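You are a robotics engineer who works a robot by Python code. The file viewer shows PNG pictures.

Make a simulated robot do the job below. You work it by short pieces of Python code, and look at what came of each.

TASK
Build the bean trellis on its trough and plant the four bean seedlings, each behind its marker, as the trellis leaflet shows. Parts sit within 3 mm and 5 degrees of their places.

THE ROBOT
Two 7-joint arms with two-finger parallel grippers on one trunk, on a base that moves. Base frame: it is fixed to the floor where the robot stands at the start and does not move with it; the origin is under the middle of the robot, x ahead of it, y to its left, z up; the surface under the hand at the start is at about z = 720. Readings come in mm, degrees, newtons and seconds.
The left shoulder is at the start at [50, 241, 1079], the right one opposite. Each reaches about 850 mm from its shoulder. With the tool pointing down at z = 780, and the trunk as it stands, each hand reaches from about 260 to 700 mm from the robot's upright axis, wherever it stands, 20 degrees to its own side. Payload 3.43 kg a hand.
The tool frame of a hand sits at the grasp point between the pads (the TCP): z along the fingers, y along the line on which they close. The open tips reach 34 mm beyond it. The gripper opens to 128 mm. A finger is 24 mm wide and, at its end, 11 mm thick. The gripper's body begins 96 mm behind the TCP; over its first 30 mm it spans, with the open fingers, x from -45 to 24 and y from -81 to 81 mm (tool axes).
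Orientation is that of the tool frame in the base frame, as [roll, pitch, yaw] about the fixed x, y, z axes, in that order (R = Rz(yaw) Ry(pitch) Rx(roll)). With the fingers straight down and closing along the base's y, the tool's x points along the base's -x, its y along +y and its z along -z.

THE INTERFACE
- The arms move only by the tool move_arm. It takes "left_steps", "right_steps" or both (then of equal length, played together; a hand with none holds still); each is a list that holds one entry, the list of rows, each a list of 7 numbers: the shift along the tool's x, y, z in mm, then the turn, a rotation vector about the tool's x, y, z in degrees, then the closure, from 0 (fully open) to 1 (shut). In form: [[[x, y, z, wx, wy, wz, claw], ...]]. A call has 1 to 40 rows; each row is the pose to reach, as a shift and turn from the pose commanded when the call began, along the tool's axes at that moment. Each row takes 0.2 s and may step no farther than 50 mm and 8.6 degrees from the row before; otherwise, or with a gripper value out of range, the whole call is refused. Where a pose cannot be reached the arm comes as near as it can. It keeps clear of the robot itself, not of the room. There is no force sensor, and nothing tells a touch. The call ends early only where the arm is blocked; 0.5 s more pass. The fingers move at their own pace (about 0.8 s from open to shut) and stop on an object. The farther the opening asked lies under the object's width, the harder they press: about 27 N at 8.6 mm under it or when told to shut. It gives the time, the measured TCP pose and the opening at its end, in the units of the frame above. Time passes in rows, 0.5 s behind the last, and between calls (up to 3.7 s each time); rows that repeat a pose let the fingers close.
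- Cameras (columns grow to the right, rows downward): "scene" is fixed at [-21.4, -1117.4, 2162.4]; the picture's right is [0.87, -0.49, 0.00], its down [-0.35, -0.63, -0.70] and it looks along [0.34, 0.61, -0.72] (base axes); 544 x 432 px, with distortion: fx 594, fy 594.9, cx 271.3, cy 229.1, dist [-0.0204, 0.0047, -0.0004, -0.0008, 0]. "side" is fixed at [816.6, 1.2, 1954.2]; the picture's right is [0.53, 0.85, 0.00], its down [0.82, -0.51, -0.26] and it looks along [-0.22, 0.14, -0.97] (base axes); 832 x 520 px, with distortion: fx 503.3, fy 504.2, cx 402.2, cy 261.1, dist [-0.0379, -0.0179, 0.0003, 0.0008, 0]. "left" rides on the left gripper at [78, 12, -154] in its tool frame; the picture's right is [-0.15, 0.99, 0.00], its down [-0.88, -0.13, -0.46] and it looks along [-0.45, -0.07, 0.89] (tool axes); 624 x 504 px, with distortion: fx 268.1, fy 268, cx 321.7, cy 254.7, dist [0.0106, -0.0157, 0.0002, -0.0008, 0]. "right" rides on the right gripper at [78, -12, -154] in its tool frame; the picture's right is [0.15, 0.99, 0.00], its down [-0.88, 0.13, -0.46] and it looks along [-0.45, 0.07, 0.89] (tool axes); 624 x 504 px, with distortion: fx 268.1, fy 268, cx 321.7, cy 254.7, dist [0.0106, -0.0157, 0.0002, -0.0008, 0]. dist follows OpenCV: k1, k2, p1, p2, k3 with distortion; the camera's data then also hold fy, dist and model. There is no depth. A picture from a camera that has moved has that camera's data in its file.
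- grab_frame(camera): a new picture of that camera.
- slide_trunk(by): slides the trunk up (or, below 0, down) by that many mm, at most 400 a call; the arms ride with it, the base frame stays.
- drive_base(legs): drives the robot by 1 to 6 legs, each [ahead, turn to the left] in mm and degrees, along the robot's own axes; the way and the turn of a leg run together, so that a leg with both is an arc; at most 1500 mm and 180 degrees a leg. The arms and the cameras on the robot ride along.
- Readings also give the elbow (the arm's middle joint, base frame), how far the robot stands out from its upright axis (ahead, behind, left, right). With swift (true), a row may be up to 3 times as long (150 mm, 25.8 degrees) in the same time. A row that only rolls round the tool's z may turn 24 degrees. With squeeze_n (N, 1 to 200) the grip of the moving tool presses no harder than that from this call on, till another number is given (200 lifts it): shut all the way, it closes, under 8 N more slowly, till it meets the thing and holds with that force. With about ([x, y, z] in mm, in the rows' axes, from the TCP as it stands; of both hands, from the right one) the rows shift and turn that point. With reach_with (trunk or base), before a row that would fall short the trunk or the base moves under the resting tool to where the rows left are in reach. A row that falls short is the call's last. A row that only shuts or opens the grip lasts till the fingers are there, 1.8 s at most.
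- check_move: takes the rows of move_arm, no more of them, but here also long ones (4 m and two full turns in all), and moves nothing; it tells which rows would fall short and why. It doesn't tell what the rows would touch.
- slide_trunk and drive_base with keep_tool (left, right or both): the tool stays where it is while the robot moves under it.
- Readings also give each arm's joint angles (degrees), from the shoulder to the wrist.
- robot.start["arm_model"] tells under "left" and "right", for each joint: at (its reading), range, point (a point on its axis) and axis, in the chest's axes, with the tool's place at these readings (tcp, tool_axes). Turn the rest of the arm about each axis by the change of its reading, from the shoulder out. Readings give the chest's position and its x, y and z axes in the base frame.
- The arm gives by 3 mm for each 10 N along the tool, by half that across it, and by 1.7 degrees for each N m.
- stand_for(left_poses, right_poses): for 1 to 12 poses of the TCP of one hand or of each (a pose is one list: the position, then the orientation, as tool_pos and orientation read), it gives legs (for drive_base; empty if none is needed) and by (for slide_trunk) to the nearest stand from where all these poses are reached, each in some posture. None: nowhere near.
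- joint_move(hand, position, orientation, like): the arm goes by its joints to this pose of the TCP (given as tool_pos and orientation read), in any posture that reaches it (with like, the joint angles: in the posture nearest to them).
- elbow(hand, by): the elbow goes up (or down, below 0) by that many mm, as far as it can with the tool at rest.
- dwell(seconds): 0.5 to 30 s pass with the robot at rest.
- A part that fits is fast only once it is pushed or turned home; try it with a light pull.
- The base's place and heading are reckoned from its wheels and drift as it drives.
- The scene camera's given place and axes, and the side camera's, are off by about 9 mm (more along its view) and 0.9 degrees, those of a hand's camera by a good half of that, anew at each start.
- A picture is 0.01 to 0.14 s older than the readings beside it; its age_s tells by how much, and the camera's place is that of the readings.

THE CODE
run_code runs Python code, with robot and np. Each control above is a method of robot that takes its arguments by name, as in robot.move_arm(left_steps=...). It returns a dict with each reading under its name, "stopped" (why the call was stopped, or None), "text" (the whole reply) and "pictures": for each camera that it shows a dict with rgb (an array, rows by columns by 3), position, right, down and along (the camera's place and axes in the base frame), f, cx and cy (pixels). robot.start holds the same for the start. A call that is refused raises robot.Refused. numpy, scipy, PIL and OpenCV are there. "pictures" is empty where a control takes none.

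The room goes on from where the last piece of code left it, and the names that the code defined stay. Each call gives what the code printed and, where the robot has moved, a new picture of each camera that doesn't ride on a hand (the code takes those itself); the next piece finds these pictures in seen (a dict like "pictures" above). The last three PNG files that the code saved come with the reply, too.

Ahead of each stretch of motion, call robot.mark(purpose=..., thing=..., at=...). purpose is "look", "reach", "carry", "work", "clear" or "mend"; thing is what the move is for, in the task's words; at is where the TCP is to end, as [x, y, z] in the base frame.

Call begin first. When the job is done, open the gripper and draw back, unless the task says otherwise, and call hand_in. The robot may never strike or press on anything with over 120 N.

Request:
begin()

```text
The code runs in /workdir/runs/start0.
clock: 0.0
left_tool_pos: [341.1, 405.4, 1021.9]
left_orientation: [-180.0, 0.0, 180.0]
left_finger_gap: 127.7
left_joint angles: [2.4, 116.4, 14.3, 111.0, 120.7, -94.9, 25.1]
left_elbow: [62.9, 513.7, 1222.2]
right_tool_pos: [437.7, -46.6, 1012.0]
right_orientation: [180.0, 0.0, 180.0]
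right_finger_gap: 128.0
right_joint angles: [105.3, 17.7, -78.9, 88.1, -75.4, 105.8, -106.1]
right_elbow: [339.3, -317.0, 1163.3]
trunk travel left (down, up): [-250.0, 151.0]
robot x, y, heading: [1.3, -0.5, -0.0]
stands out: [483.0, 280.0, 588.0, 380.0]
chest position: [0.5, 0.5, 1078.9]
chest axes: [[1.0, 0.0, 0.0], [0.0, 1.0, 0.0], [0.0, 0.0, 1.0]]
at 0 s; pictures: scene, side
```

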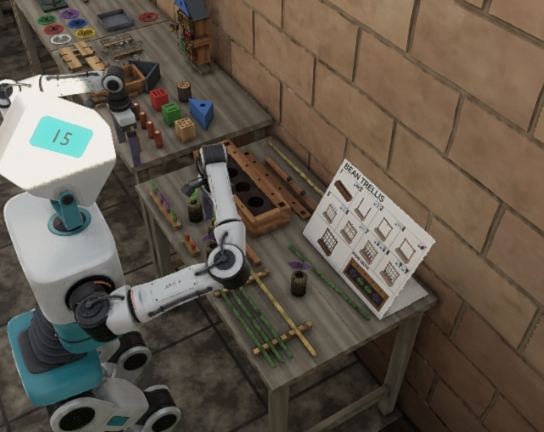

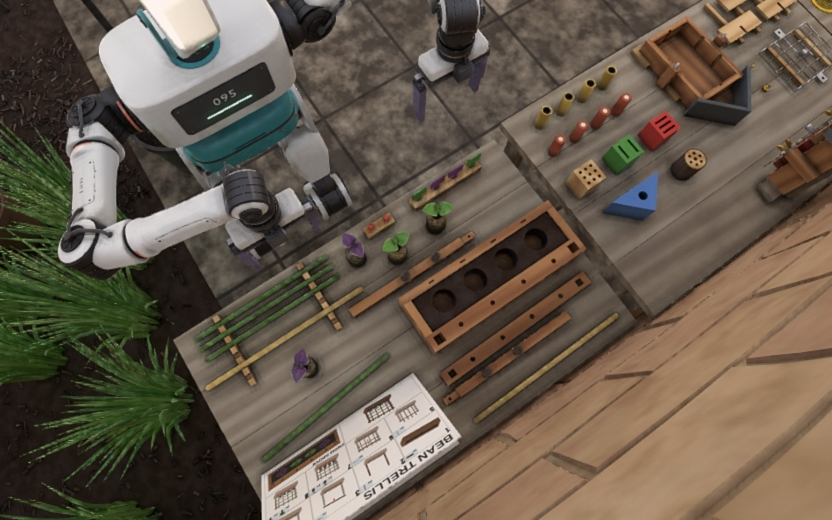

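```python
from PIL import Image
import cv2, json
print(robot.start.keys())
for k,v in robot.start.items():
    if k not in ('pictures','text'): print(k, v)
P={}
for c in ['scene','side','left','right']:
    r=robot.grab_frame(camera=c)
    p=r['pictures'][c]; P[c]=p
    print(c,{k:v for k,v in p.items() if k!='rgb'})
def save(rgb,name,s=2,box=None):
    im=Image.fromarray(np.asarray(rgb).astype(np.uint8))
    if box: im=im.crop(box)
    im=im.resize((int(im.width*s),int(im.height*s)),Image.LANCZOS); im.save(name)
save(P['left']['rgb'],'l.png',2); save(P['right']['rgb'],'r.png',2); save(P['side']['rgb'],'s.png',3,(160,120,660,520))
```

```text
dict_keys(['stopped', 'text', 'clock', 'left_tool_pos', 'left_orientation', 'left_finger_gap', 'left_joint angles', 'left_elbow', 'right_tool_pos', 'right_orientation', 'right_finger_gap', 'right_joint angles', 'right_elbow', 'trunk travel left (down, up)', 'robot x, y, heading', 'stands out', 'chest position', 'chest axes', 'pictures', 'arm_model'])
stopped None
clock 0.0
left_tool_pos [341.1, 405.4, 1021.9]
left_orientation [-180.0, 0.0, 180.0]
left_finger_gap 127.7
left_joint angles [2.4, 116.4, 14.3, 111.0, 120.7, -94.9, 25.1]
left_elbow [62.9, 513.7, 1222.2]
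right_tool_pos [437.7, -46.6, 1012.0]
right_orientation [180.0, 0.0, 180.0]
right_finger_gap 128.0
right_joint angles [105.3, 17.7, -78.9, 88.1, -75.4, 105.8, -106.1]
right_elbow [339.3, -317.0, 1163.3]
trunk travel left (down, up) [-250.0, 151.0]
robot x, y, heading [1.3, -0.5, -0.0]
stands out [483.0, 280.0, 588.0, 380.0]
chest position [0.5, 0.5, 1078.9]
chest axes [[1.0, 0.0, 0.0], [0.0, 1.0, 0.0], [0.0, 0.0, 1.0]]
arm_model {'left': {'at': [2.4, 116.41, 14.27, 110.97, 120.68, -94.86, 25.12], 'range': [[-66.0, 170.0], [-23.0, 147.0], [-147.0, 147.0], [2.0, 144.0], [-164.0, 164.0], [-115.0, 115.0], [-172.0, 172.0]], 'point': [[50.0, 176.7, 0.0], [50.0, 241.1, 0.0], [48.3, 324.4, 41.3], [63.4, 516.6, 143.0], [156.5, 491.9, 161.3], [340.6, 405.6, 178.6], [340.6, 405.6, 123.6]], 'axis': [[0.0, -1.0, 0.0], [0.9991, 0.0, 0.0419], [0.0186, -0.8956, -0.4444], [0.2827, 0.4311, -0.8569], [-0.9022, 0.423, -0.0849], [-0.4245, -0.9054, 0.0], [-0.0001, 0.0, 1.0]], 'slides': [False, False, False, False, False, False, False], 'tcp': [340.6, 405.6, -57.4], 'tool_axes': [[-1.0, 0.0001, -0.0001], [0.0001, 1.0, 0.0], [0.0001, 0.0, -1.0]]}, 'right': {'at': [105.27, 17.71, -78.91, 88.12, -75.42, 105.79, -106.11], 'range': [[-66.0, 170.0], [-23.0, 147.0], [-147.0, 147.0], [2.0, 144.0], [-164.0, 164.0], [-115.0, 115.0], [-172.0, 172.0]], 'point': [[50.0, -176.8, 0.0], [50.0, -241.2, 0.0], [135.5, -269.4, 23.3], [339.6, -316.7, 83.0], [383.5, -234.7, 114.0], [438.1, -46.1, 169.5], [438.1, -46.1, 114.5]], 'axis': [[0.0, -1.0, 0.0], [0.2633, 0.0, -0.9647], [0.919, -0.3042, 0.2509], [-0.3148, -0.1832, 0.9313], [0.2674, 0.9244, 0.2722], [-0.9606, 0.2778, 0.0001], [-0.0001, 0.0001, -1.0]], 'slides': [False, False, False, False, False, False, False], 'tcp': [438.0, -46.1, -66.5], 'tool_axes': [[-1.0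, 0.0003, 0.0001], [0.0003, 1.0, 0.0001], [-0.0001, 0.0001, -1.0]]}}
scene {'position': array([  -21.4, -1117.4,  2162.4]), 'right': array([ 0.8731, -0.4875,  0.    ]), 'down': array([-0.3494, -0.6259, -0.6973]), 'along': array([ 0.3399,  0.6088, -0.7168]), 'f': 594.0, 'cx': 271.3, 'cy': 229.1, 'fy': 594.9, 'dist': array([-0.0204,  0.0047, -0.0004, -0.0008,  0.    ]), 'model': 'radial', 'age_s': 0.045}
side {'position': array([8.1660e+02, 1.2000e+00, 1.9542e+03]), 'right': array([0.5286, 0.8489, 0.    ]), 'down': array([ 0.8199, -0.5106, -0.259 ]), 'along': array([-0.2199,  0.1369, -0.9659]), 'f': 503.3, 'cx': 402.2, 'cy': 261.1, 'fy': 504.2, 'dist': array([-0.0379, -0.0179,  0.0003,  0.0008,  0.    ]), 'model': 'radial', 'age_s': 0.029}
left {'position': array([ 265.2,  417.7, 1174.5]), 'right': array([ 1.455e-01,  9.893e-01, -7.000e-04]), 'down': array([ 0.8805, -0.1292,  0.4562]), 'along': array([ 0.4513, -0.067 , -0.8899]), 'f': 268.1, 'cx': 321.7, 'cy': 254.7, 'fy': 268.0, 'dist': array([ 0.0106, -0.0157,  0.0002, -0.0008,  0.    ]), 'model': 'radial', 'age_s': 0.03}
right {'position': array([ 360.4,  -57.3, 1164.4]), 'right': array([-0.1472,  0.9891,  0.0015]), 'down': array([0.881 , 0.1304, 0.4549]), 'along': array([ 0.4497,  0.0683, -0.8906]), 'f': 268.1, 'cx': 321.7, 'cy': 254.7, 'fy': 268.0, 'dist': array([ 0.0106, -0.0157,  0.0002, -0.0008,  0.    ]), 'model': 'radial', 'age_s': 0.026}
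at 0 s; pictures: l.png, r.png, s.png
```

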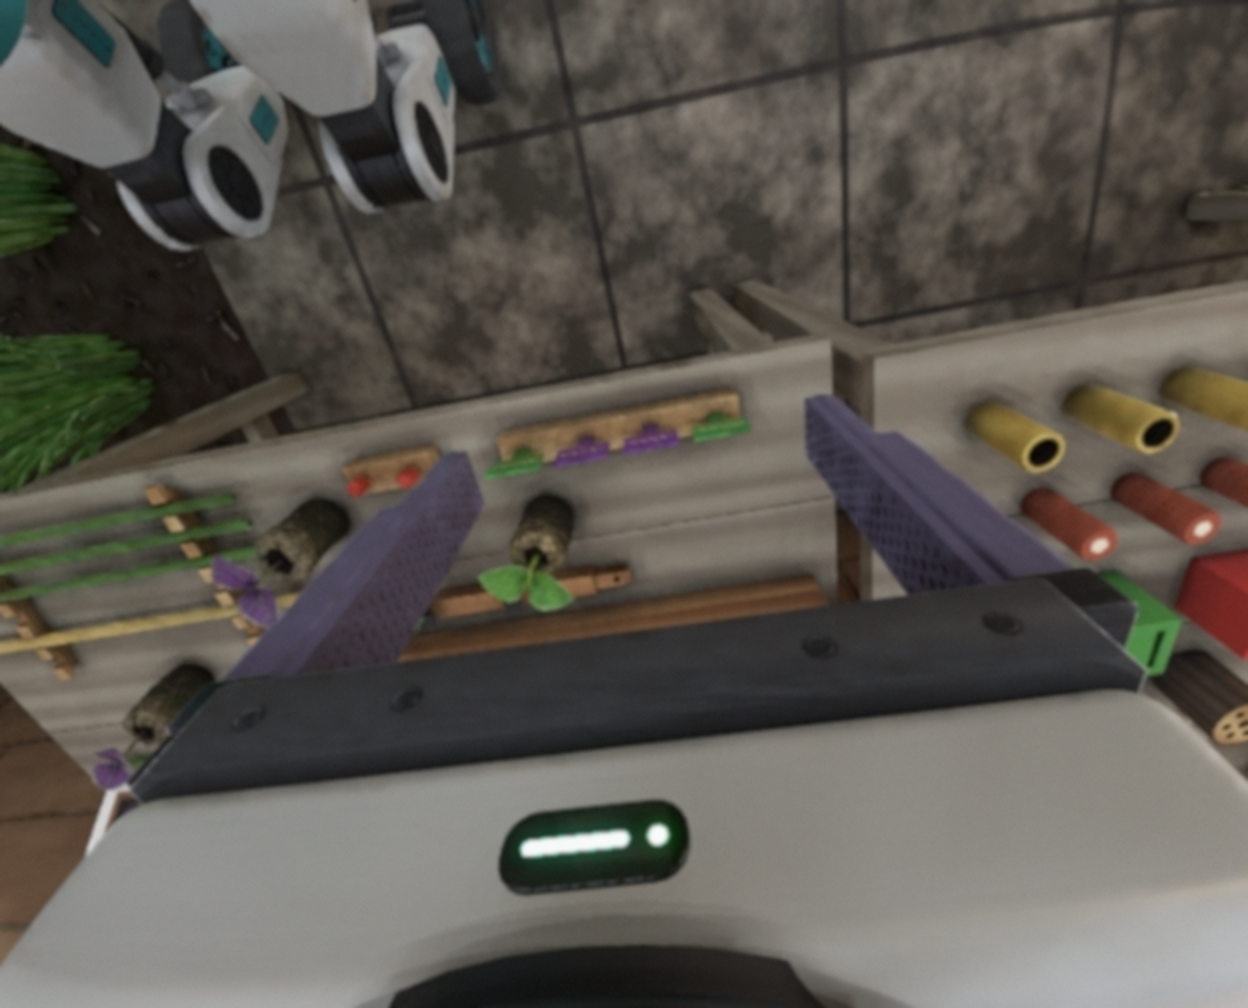

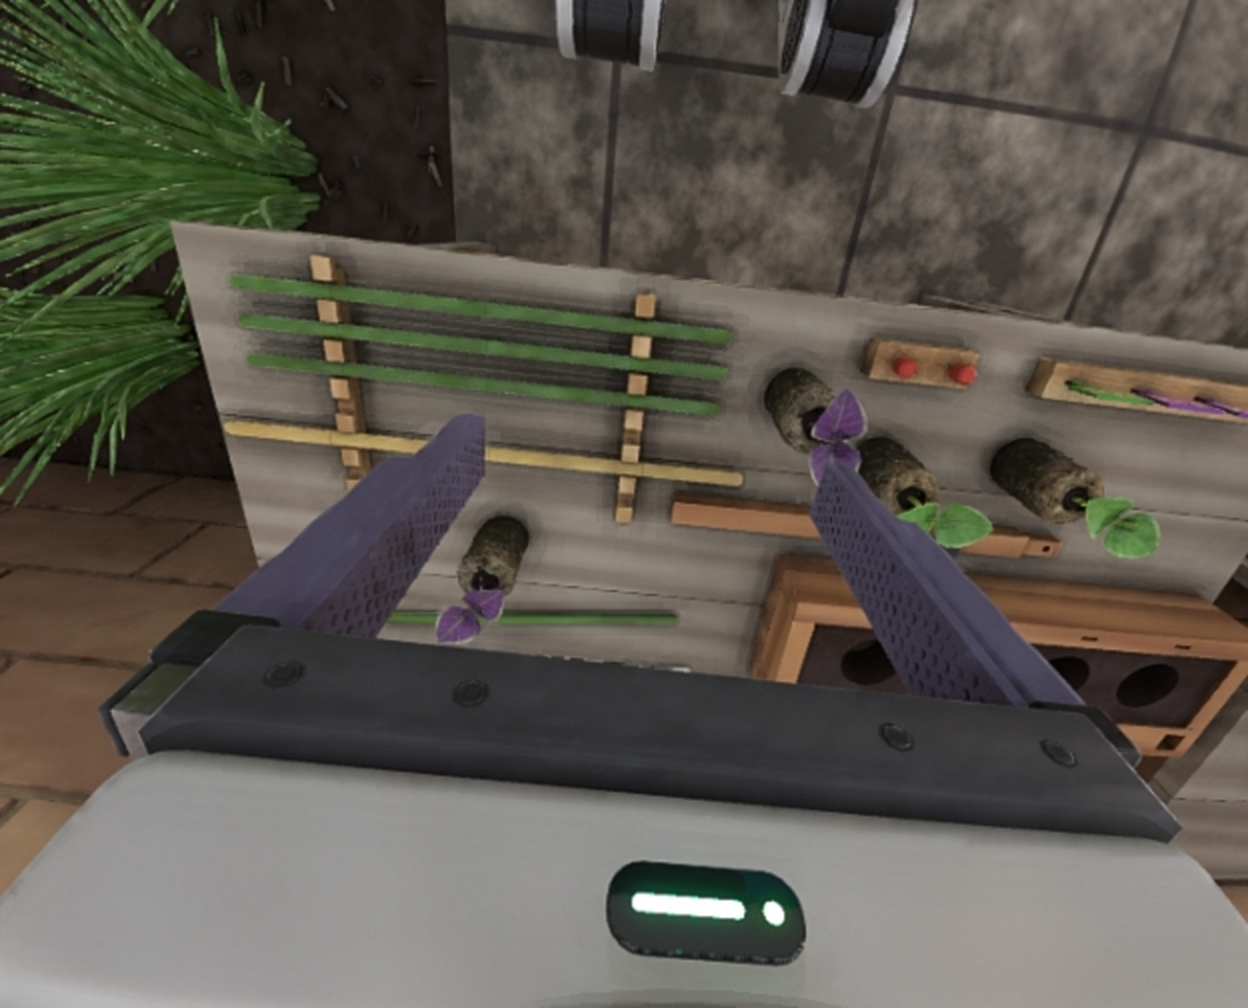

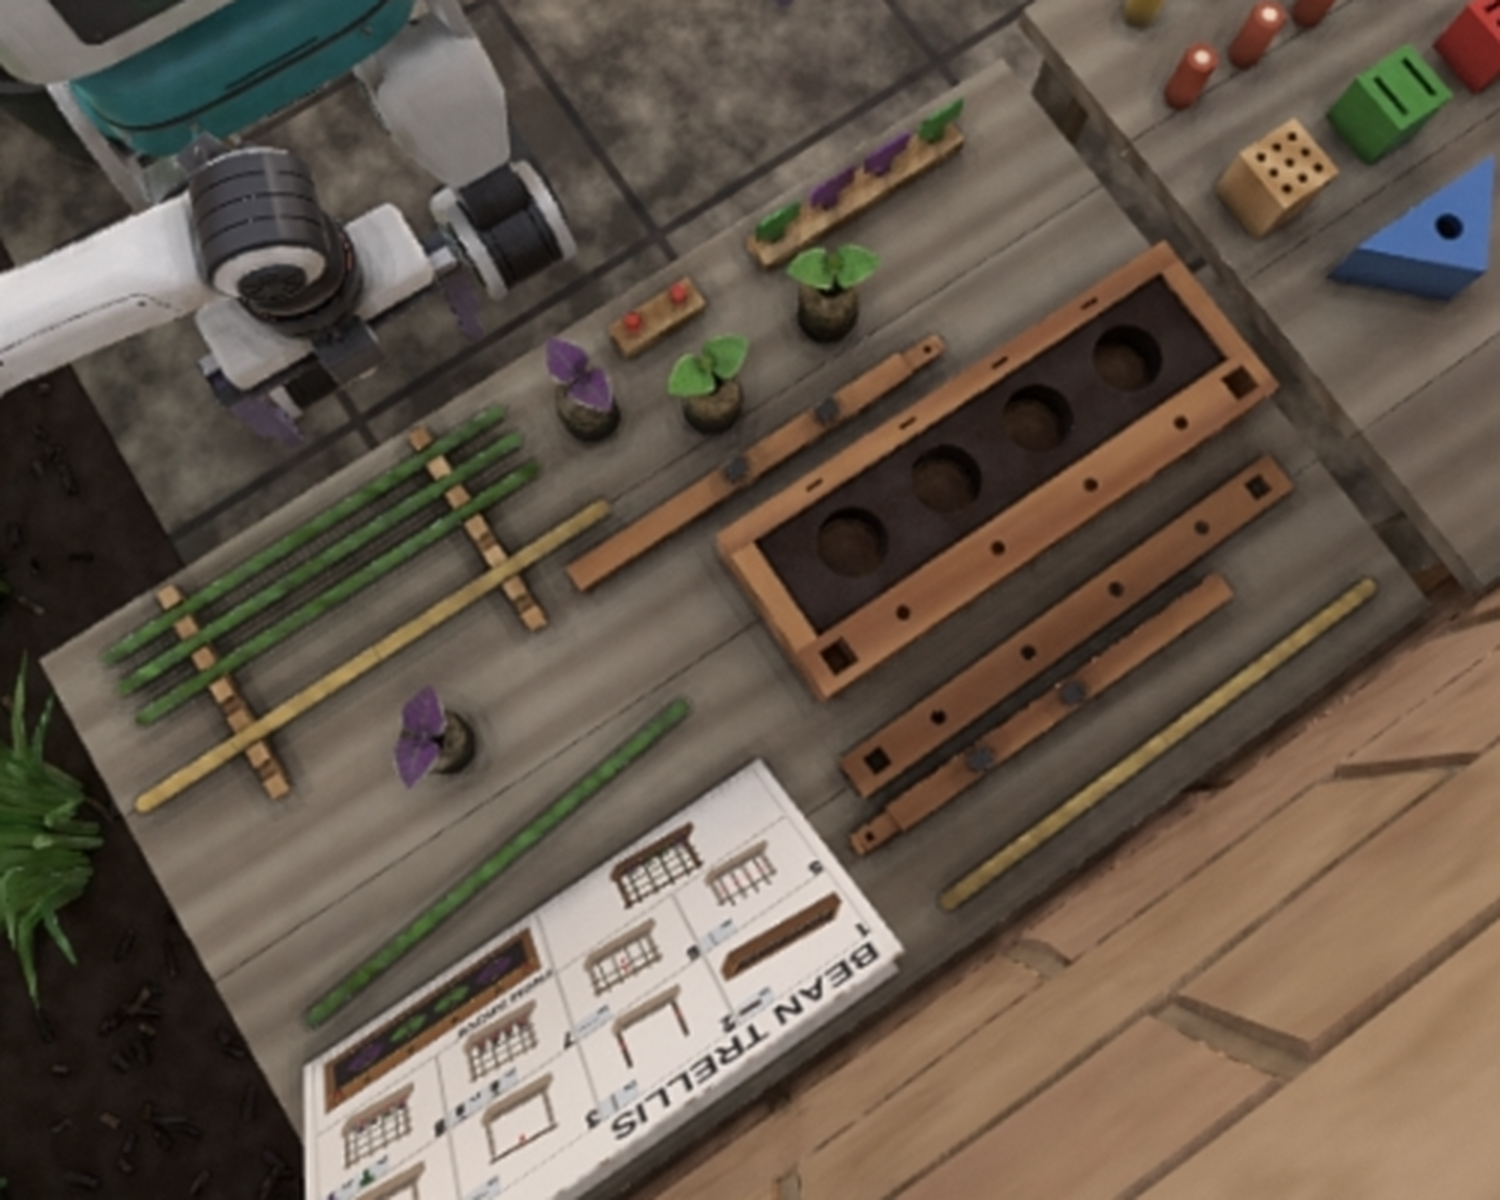

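```python
save(P['scene']['rgb'],'a.png',7,(295,150,445,330))
save(np.rot90(P['side']['rgb'][360:520,250:470],2),'b.png',6)
save(P['scene']['rgb'],'c.png',5,(130,120,360,390))
```

```text
at 0 s; pictures: a.png, b.png, c.png
```

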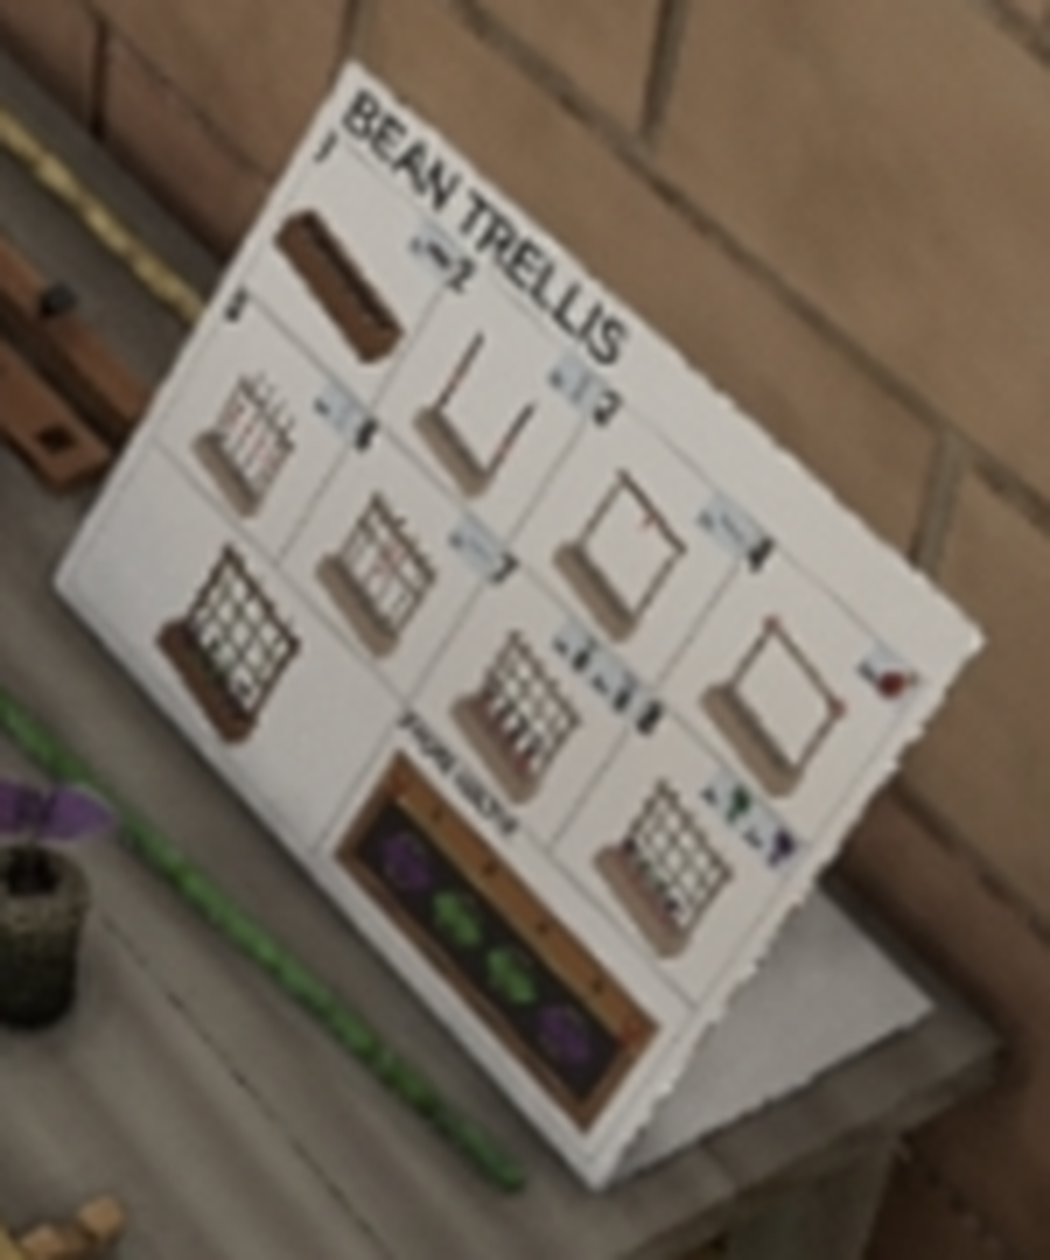

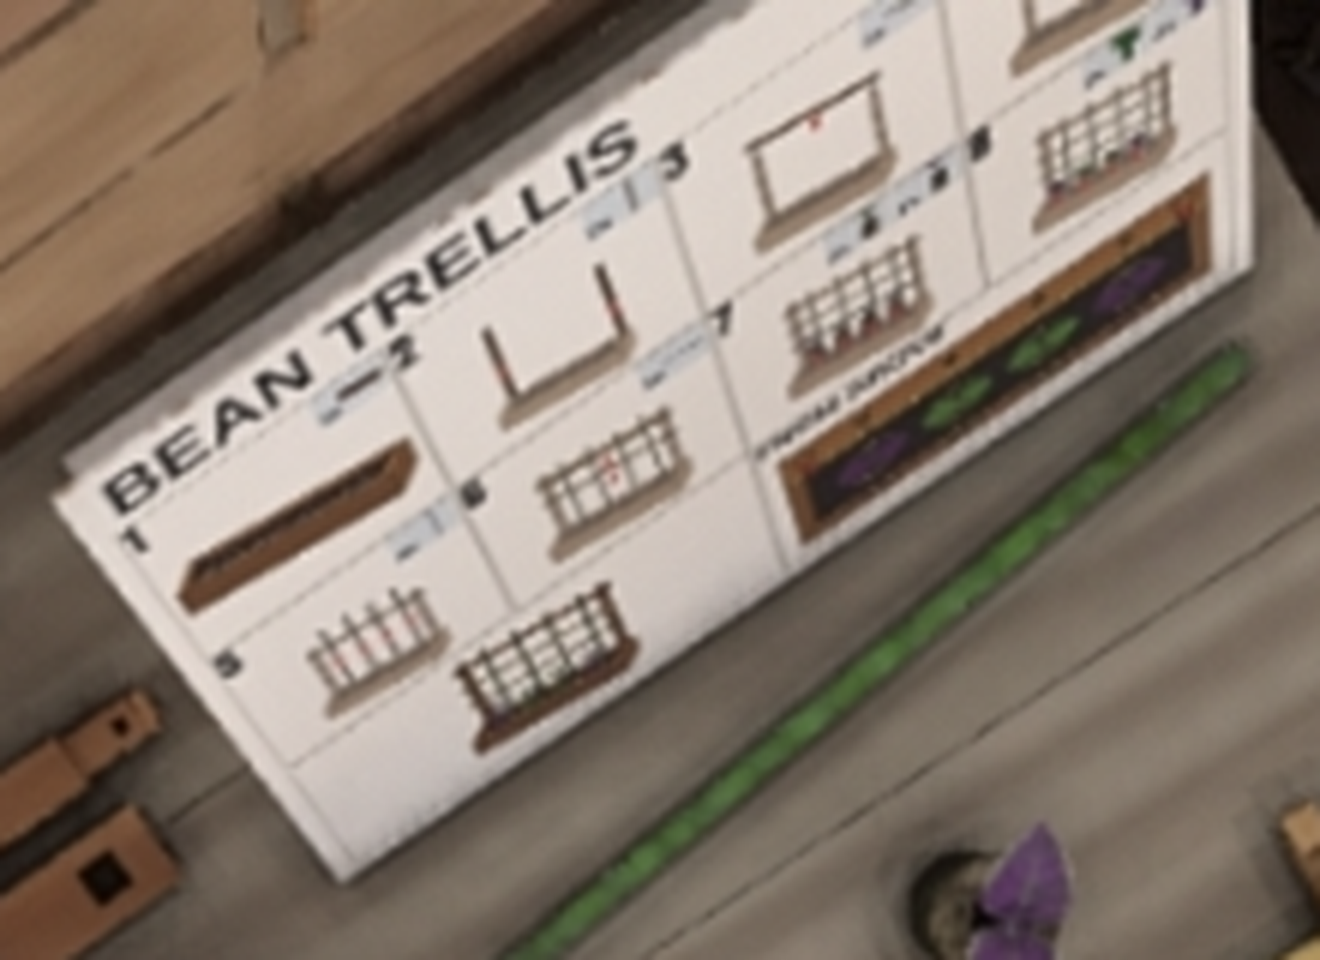

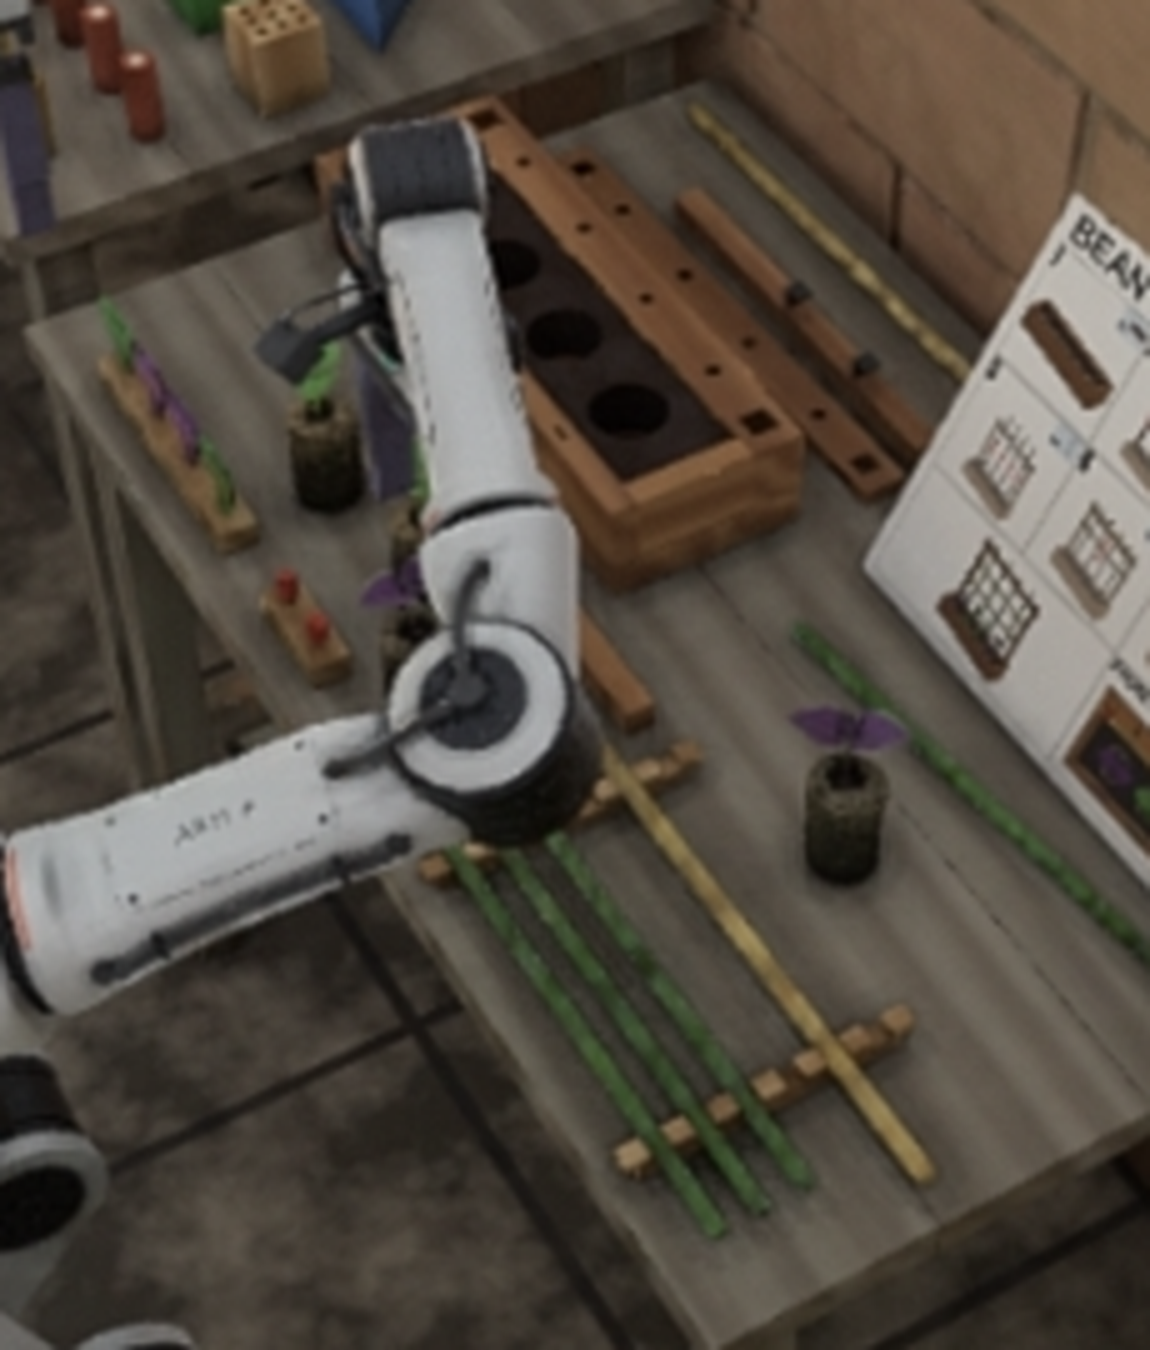

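```python
from scipy.spatial.transform import Rotation as Rot
from PIL import ImageDraw
np.set_printoptions(precision=1,suppress=True,linewidth=160)
def K(p): return np.array([[p['f'],0,p['cx']],[0,p['fy'],p['cy']],[0,0,1.]])
def Rc(p):
    M=np.array([p['right'],p['down'],p['along']],float)
    u,s,v=np.linalg.svd(M); return u@v
def proj(p,X):
    X=np.asarray(X,float); sh=X.shape[:-1]
    c=(X.reshape(-1,3)-p['position'])@Rc(p).T
    x=c[:,0]/c[:,2]; y=c[:,1]/c[:,2]; r2=x*x+y*y
    k1,k2,p1,p2,k3=p['dist']
    d=1+k1*r2+k2*r2*r2
    xd=x*d+2*p1*x*y+p2*(r2+2*x*x); yd=y*d+p1*(r2+2*y*y)+2*p2*x*y
    uv=np.stack([xd*p['f']+p['cx'],yd*p['fy']+p['cy']],-1)
    uv[(c[:,2]<=0)|(r2>3.2)]=-1e4
    return uv.reshape(sh+(2,))
def ray(p,uv):
    n=cv2.undistortPoints(np.array([[uv]],float),K(p),np.asarray(p['dist'],float))[0,0]
    d=Rc(p).T@np.array([n[0],n[1],1.]); return d/np.linalg.norm(d)
def onz(p,uv,z):
    d=ray(p,uv); return p['position']+d*(z-p['position'][2])/d[2]
def onplane(p,uv,pt,n):
    d=ray(p,uv); n=np.asarray(n,float); return p['position']+d*((np.asarray(pt)-p['position'])@n)/(d@n)
def tri(obs):
    A=np.zeros((3,3)); b=np.zeros(3)
    for p,uv in obs:
        d=ray(p,uv); M=np.eye(3)-np.outer(d,d); A+=M; b+=M@p['position']
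    X=np.linalg.solve(A,b)
    return X,[np.round(proj(p,X)-uv,1) for p,uv in obs]
def ortho(p,z,x0,x1,y0,y1,s,name=None,grid=50):
    # picture: up = +x, right = -y
    xs=x1-np.arange(int((x1-x0)*s))/s; ys=y1-np.arange(int((y1-y0)*s))/s
    X=np.stack(np.broadcast_arrays(xs[:,None],ys[None,:],np.float64(z)),-1)
    uv=proj(p,X).astype(np.float32)
    im=cv2.remap(np.asarray(p['rgb']).astype(np.uint8),uv[...,0],uv[...,1],cv2.INTER_CUBIC)
    im=Image.fromarray(im); d=ImageDraw.Draw(im,'RGBA')
    if grid:
        for x in np.arange(np.ceil(x0/grid)*grid,x1,grid):
            d.line([(0,(x1-x)*s),(im.width,(x1-x)*s)],fill=(0,255,255,60)); d.text((2,(x1-x)*s),'%d'%x,fill=(255,255,0,255))
        for y in np.arange(np.ceil(y0/grid)*grid,y1,grid):
            d.line([((y1-y)*s,0),((y1-y)*s,im.height)],fill=(0,255,255,60)); d.text(((y1-y)*s+2,2),'%d'%y,fill=(255,255,0,255))
    if name: im.save(name)
    return im
ortho(P['side'],720,300,1050,-600,550,1.4,'a.png')
ortho(P['right'],720,300,1050,-600,550,1.4,'b.png')
ortho(P['scene'],720,300,1050,-600,550,1.4,'c.png')
P0=dict(P)
```

```text
at 0 s; pictures: a.png, b.png, c.png
```

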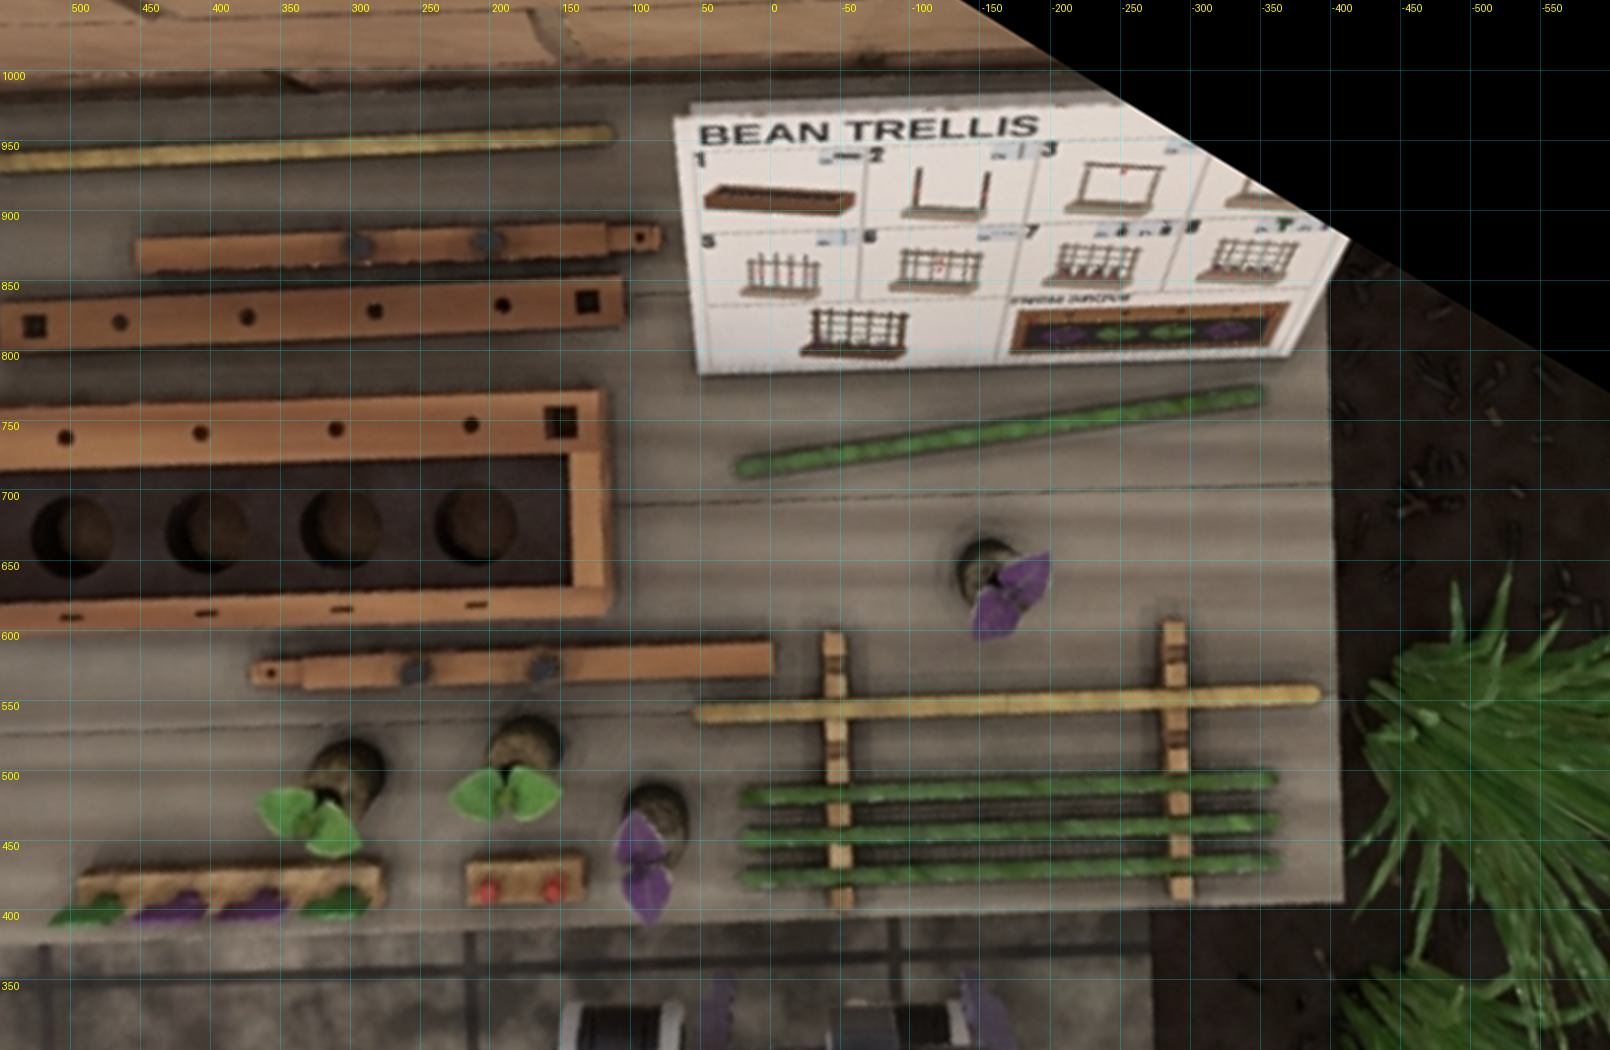

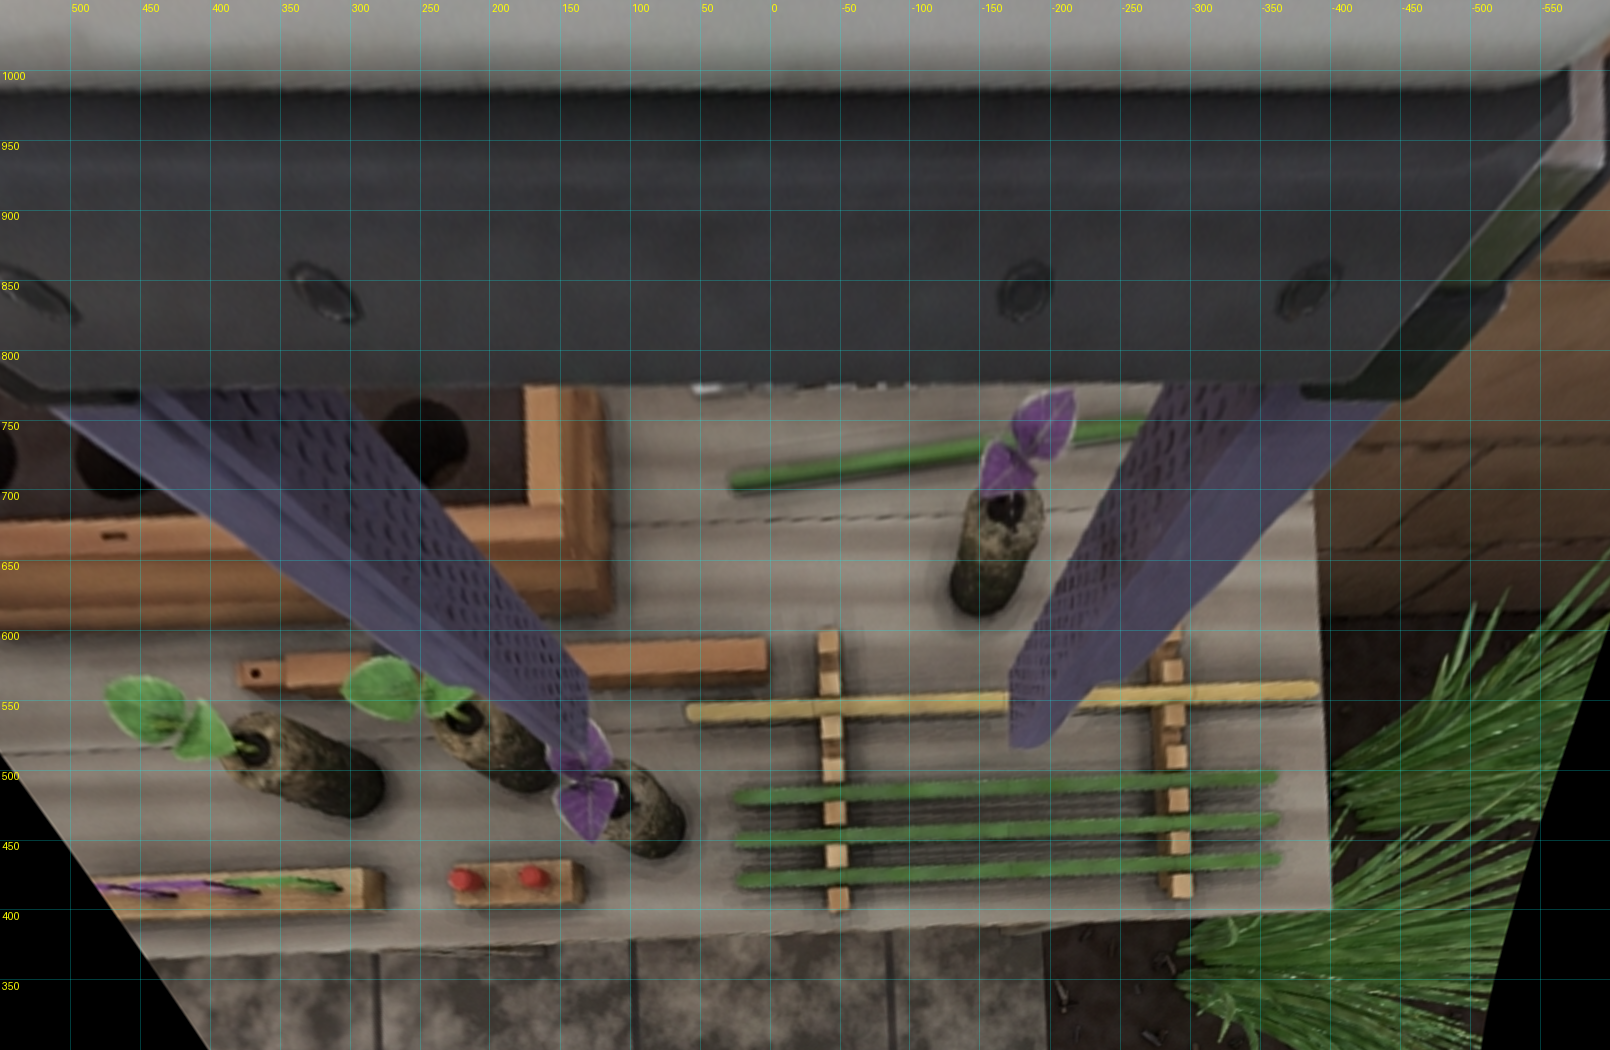

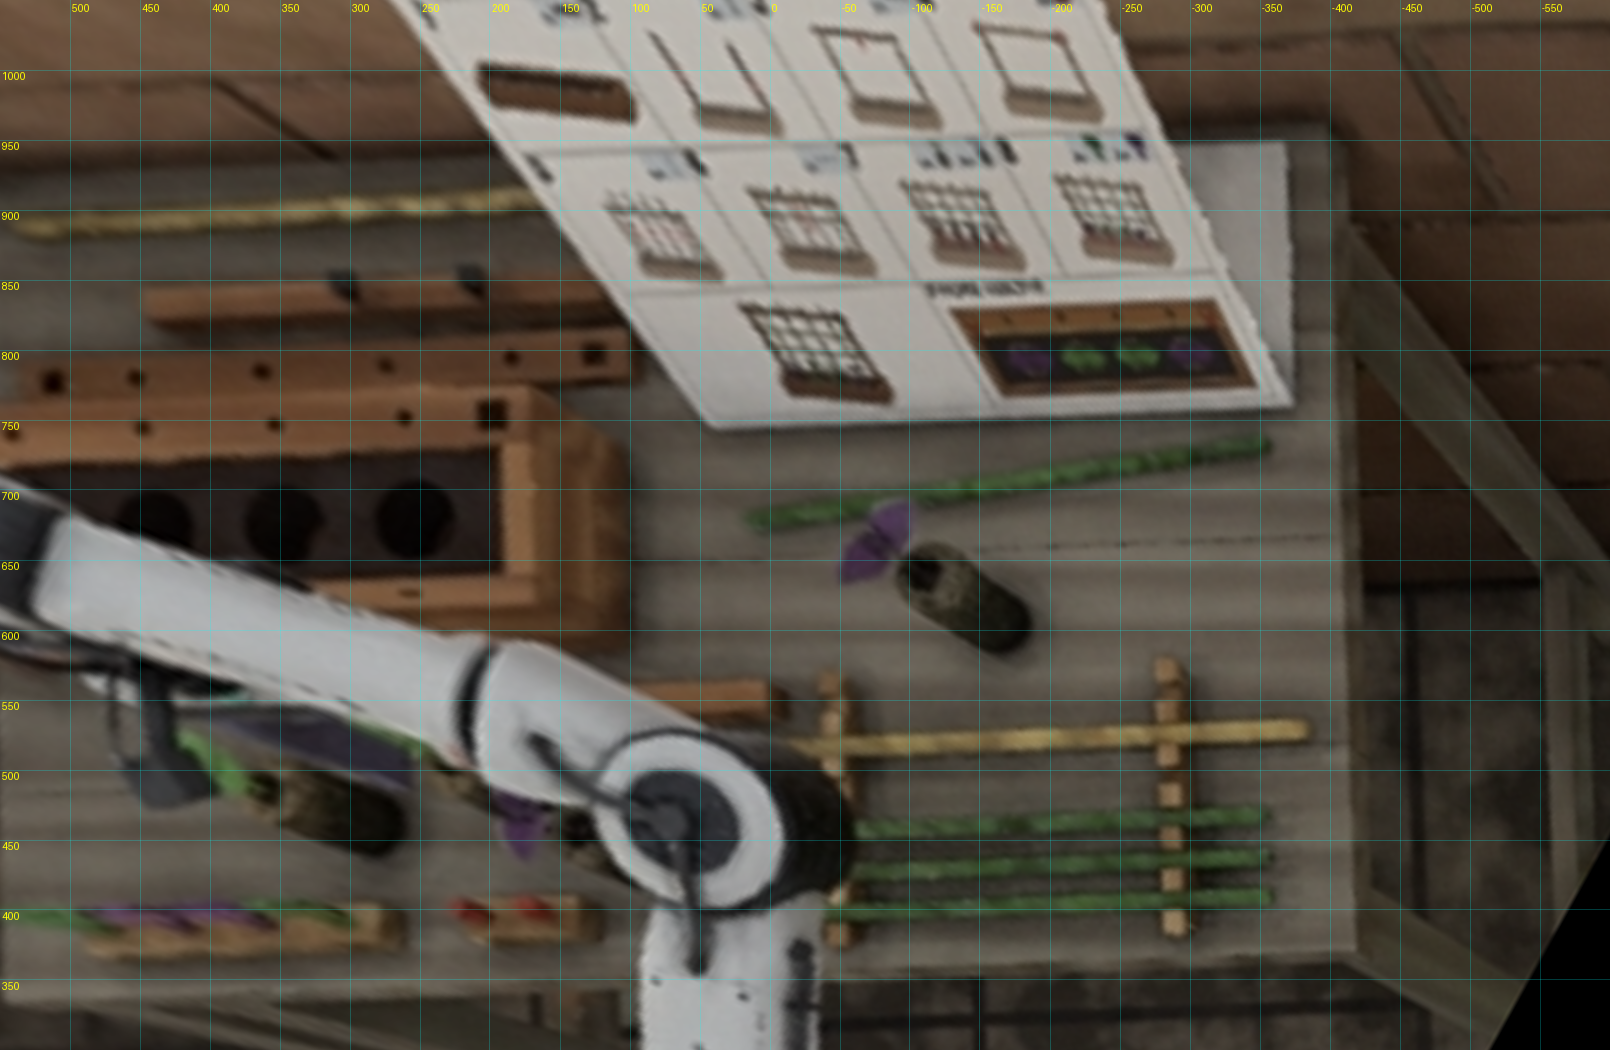

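```python
ortho(P['side'],720,360,1020,-50,720,2,'a.png')
ortho(P['left'],720,300,700,-100,720,2,'b.png')
save(P['left']['rgb'],'c.png',5,(160,180,400,330))
print(robot.start['text'])
```

```text
clock: 0.0
left_tool_pos: [341.1, 405.4, 1021.9]
left_orientation: [-180.0, 0.0, 180.0]
left_finger_gap: 127.7
left_joint angles: [2.4, 116.4, 14.3, 111.0, 120.7, -94.9, 25.1]
left_elbow: [62.9, 513.7, 1222.2]
right_tool_pos: [437.7, -46.6, 1012.0]
right_orientation: [180.0, 0.0, 180.0]
right_finger_gap: 128.0
right_joint angles: [105.3, 17.7, -78.9, 88.1, -75.4, 105.8, -106.1]
right_elbow: [339.3, -317.0, 1163.3]
trunk travel left (down, up): [-250.0, 151.0]
robot x, y, heading: [1.3, -0.5, -0.0]
stands out: [483.0, 280.0, 588.0, 380.0]
chest position: [0.5, 0.5, 1078.9]
chest axes: [[1.0, 0.0, 0.0], [0.0, 1.0, 0.0], [0.0, 0.0, 1.0]]
at 0 s; pictures: a.png, b.png, c.png
```

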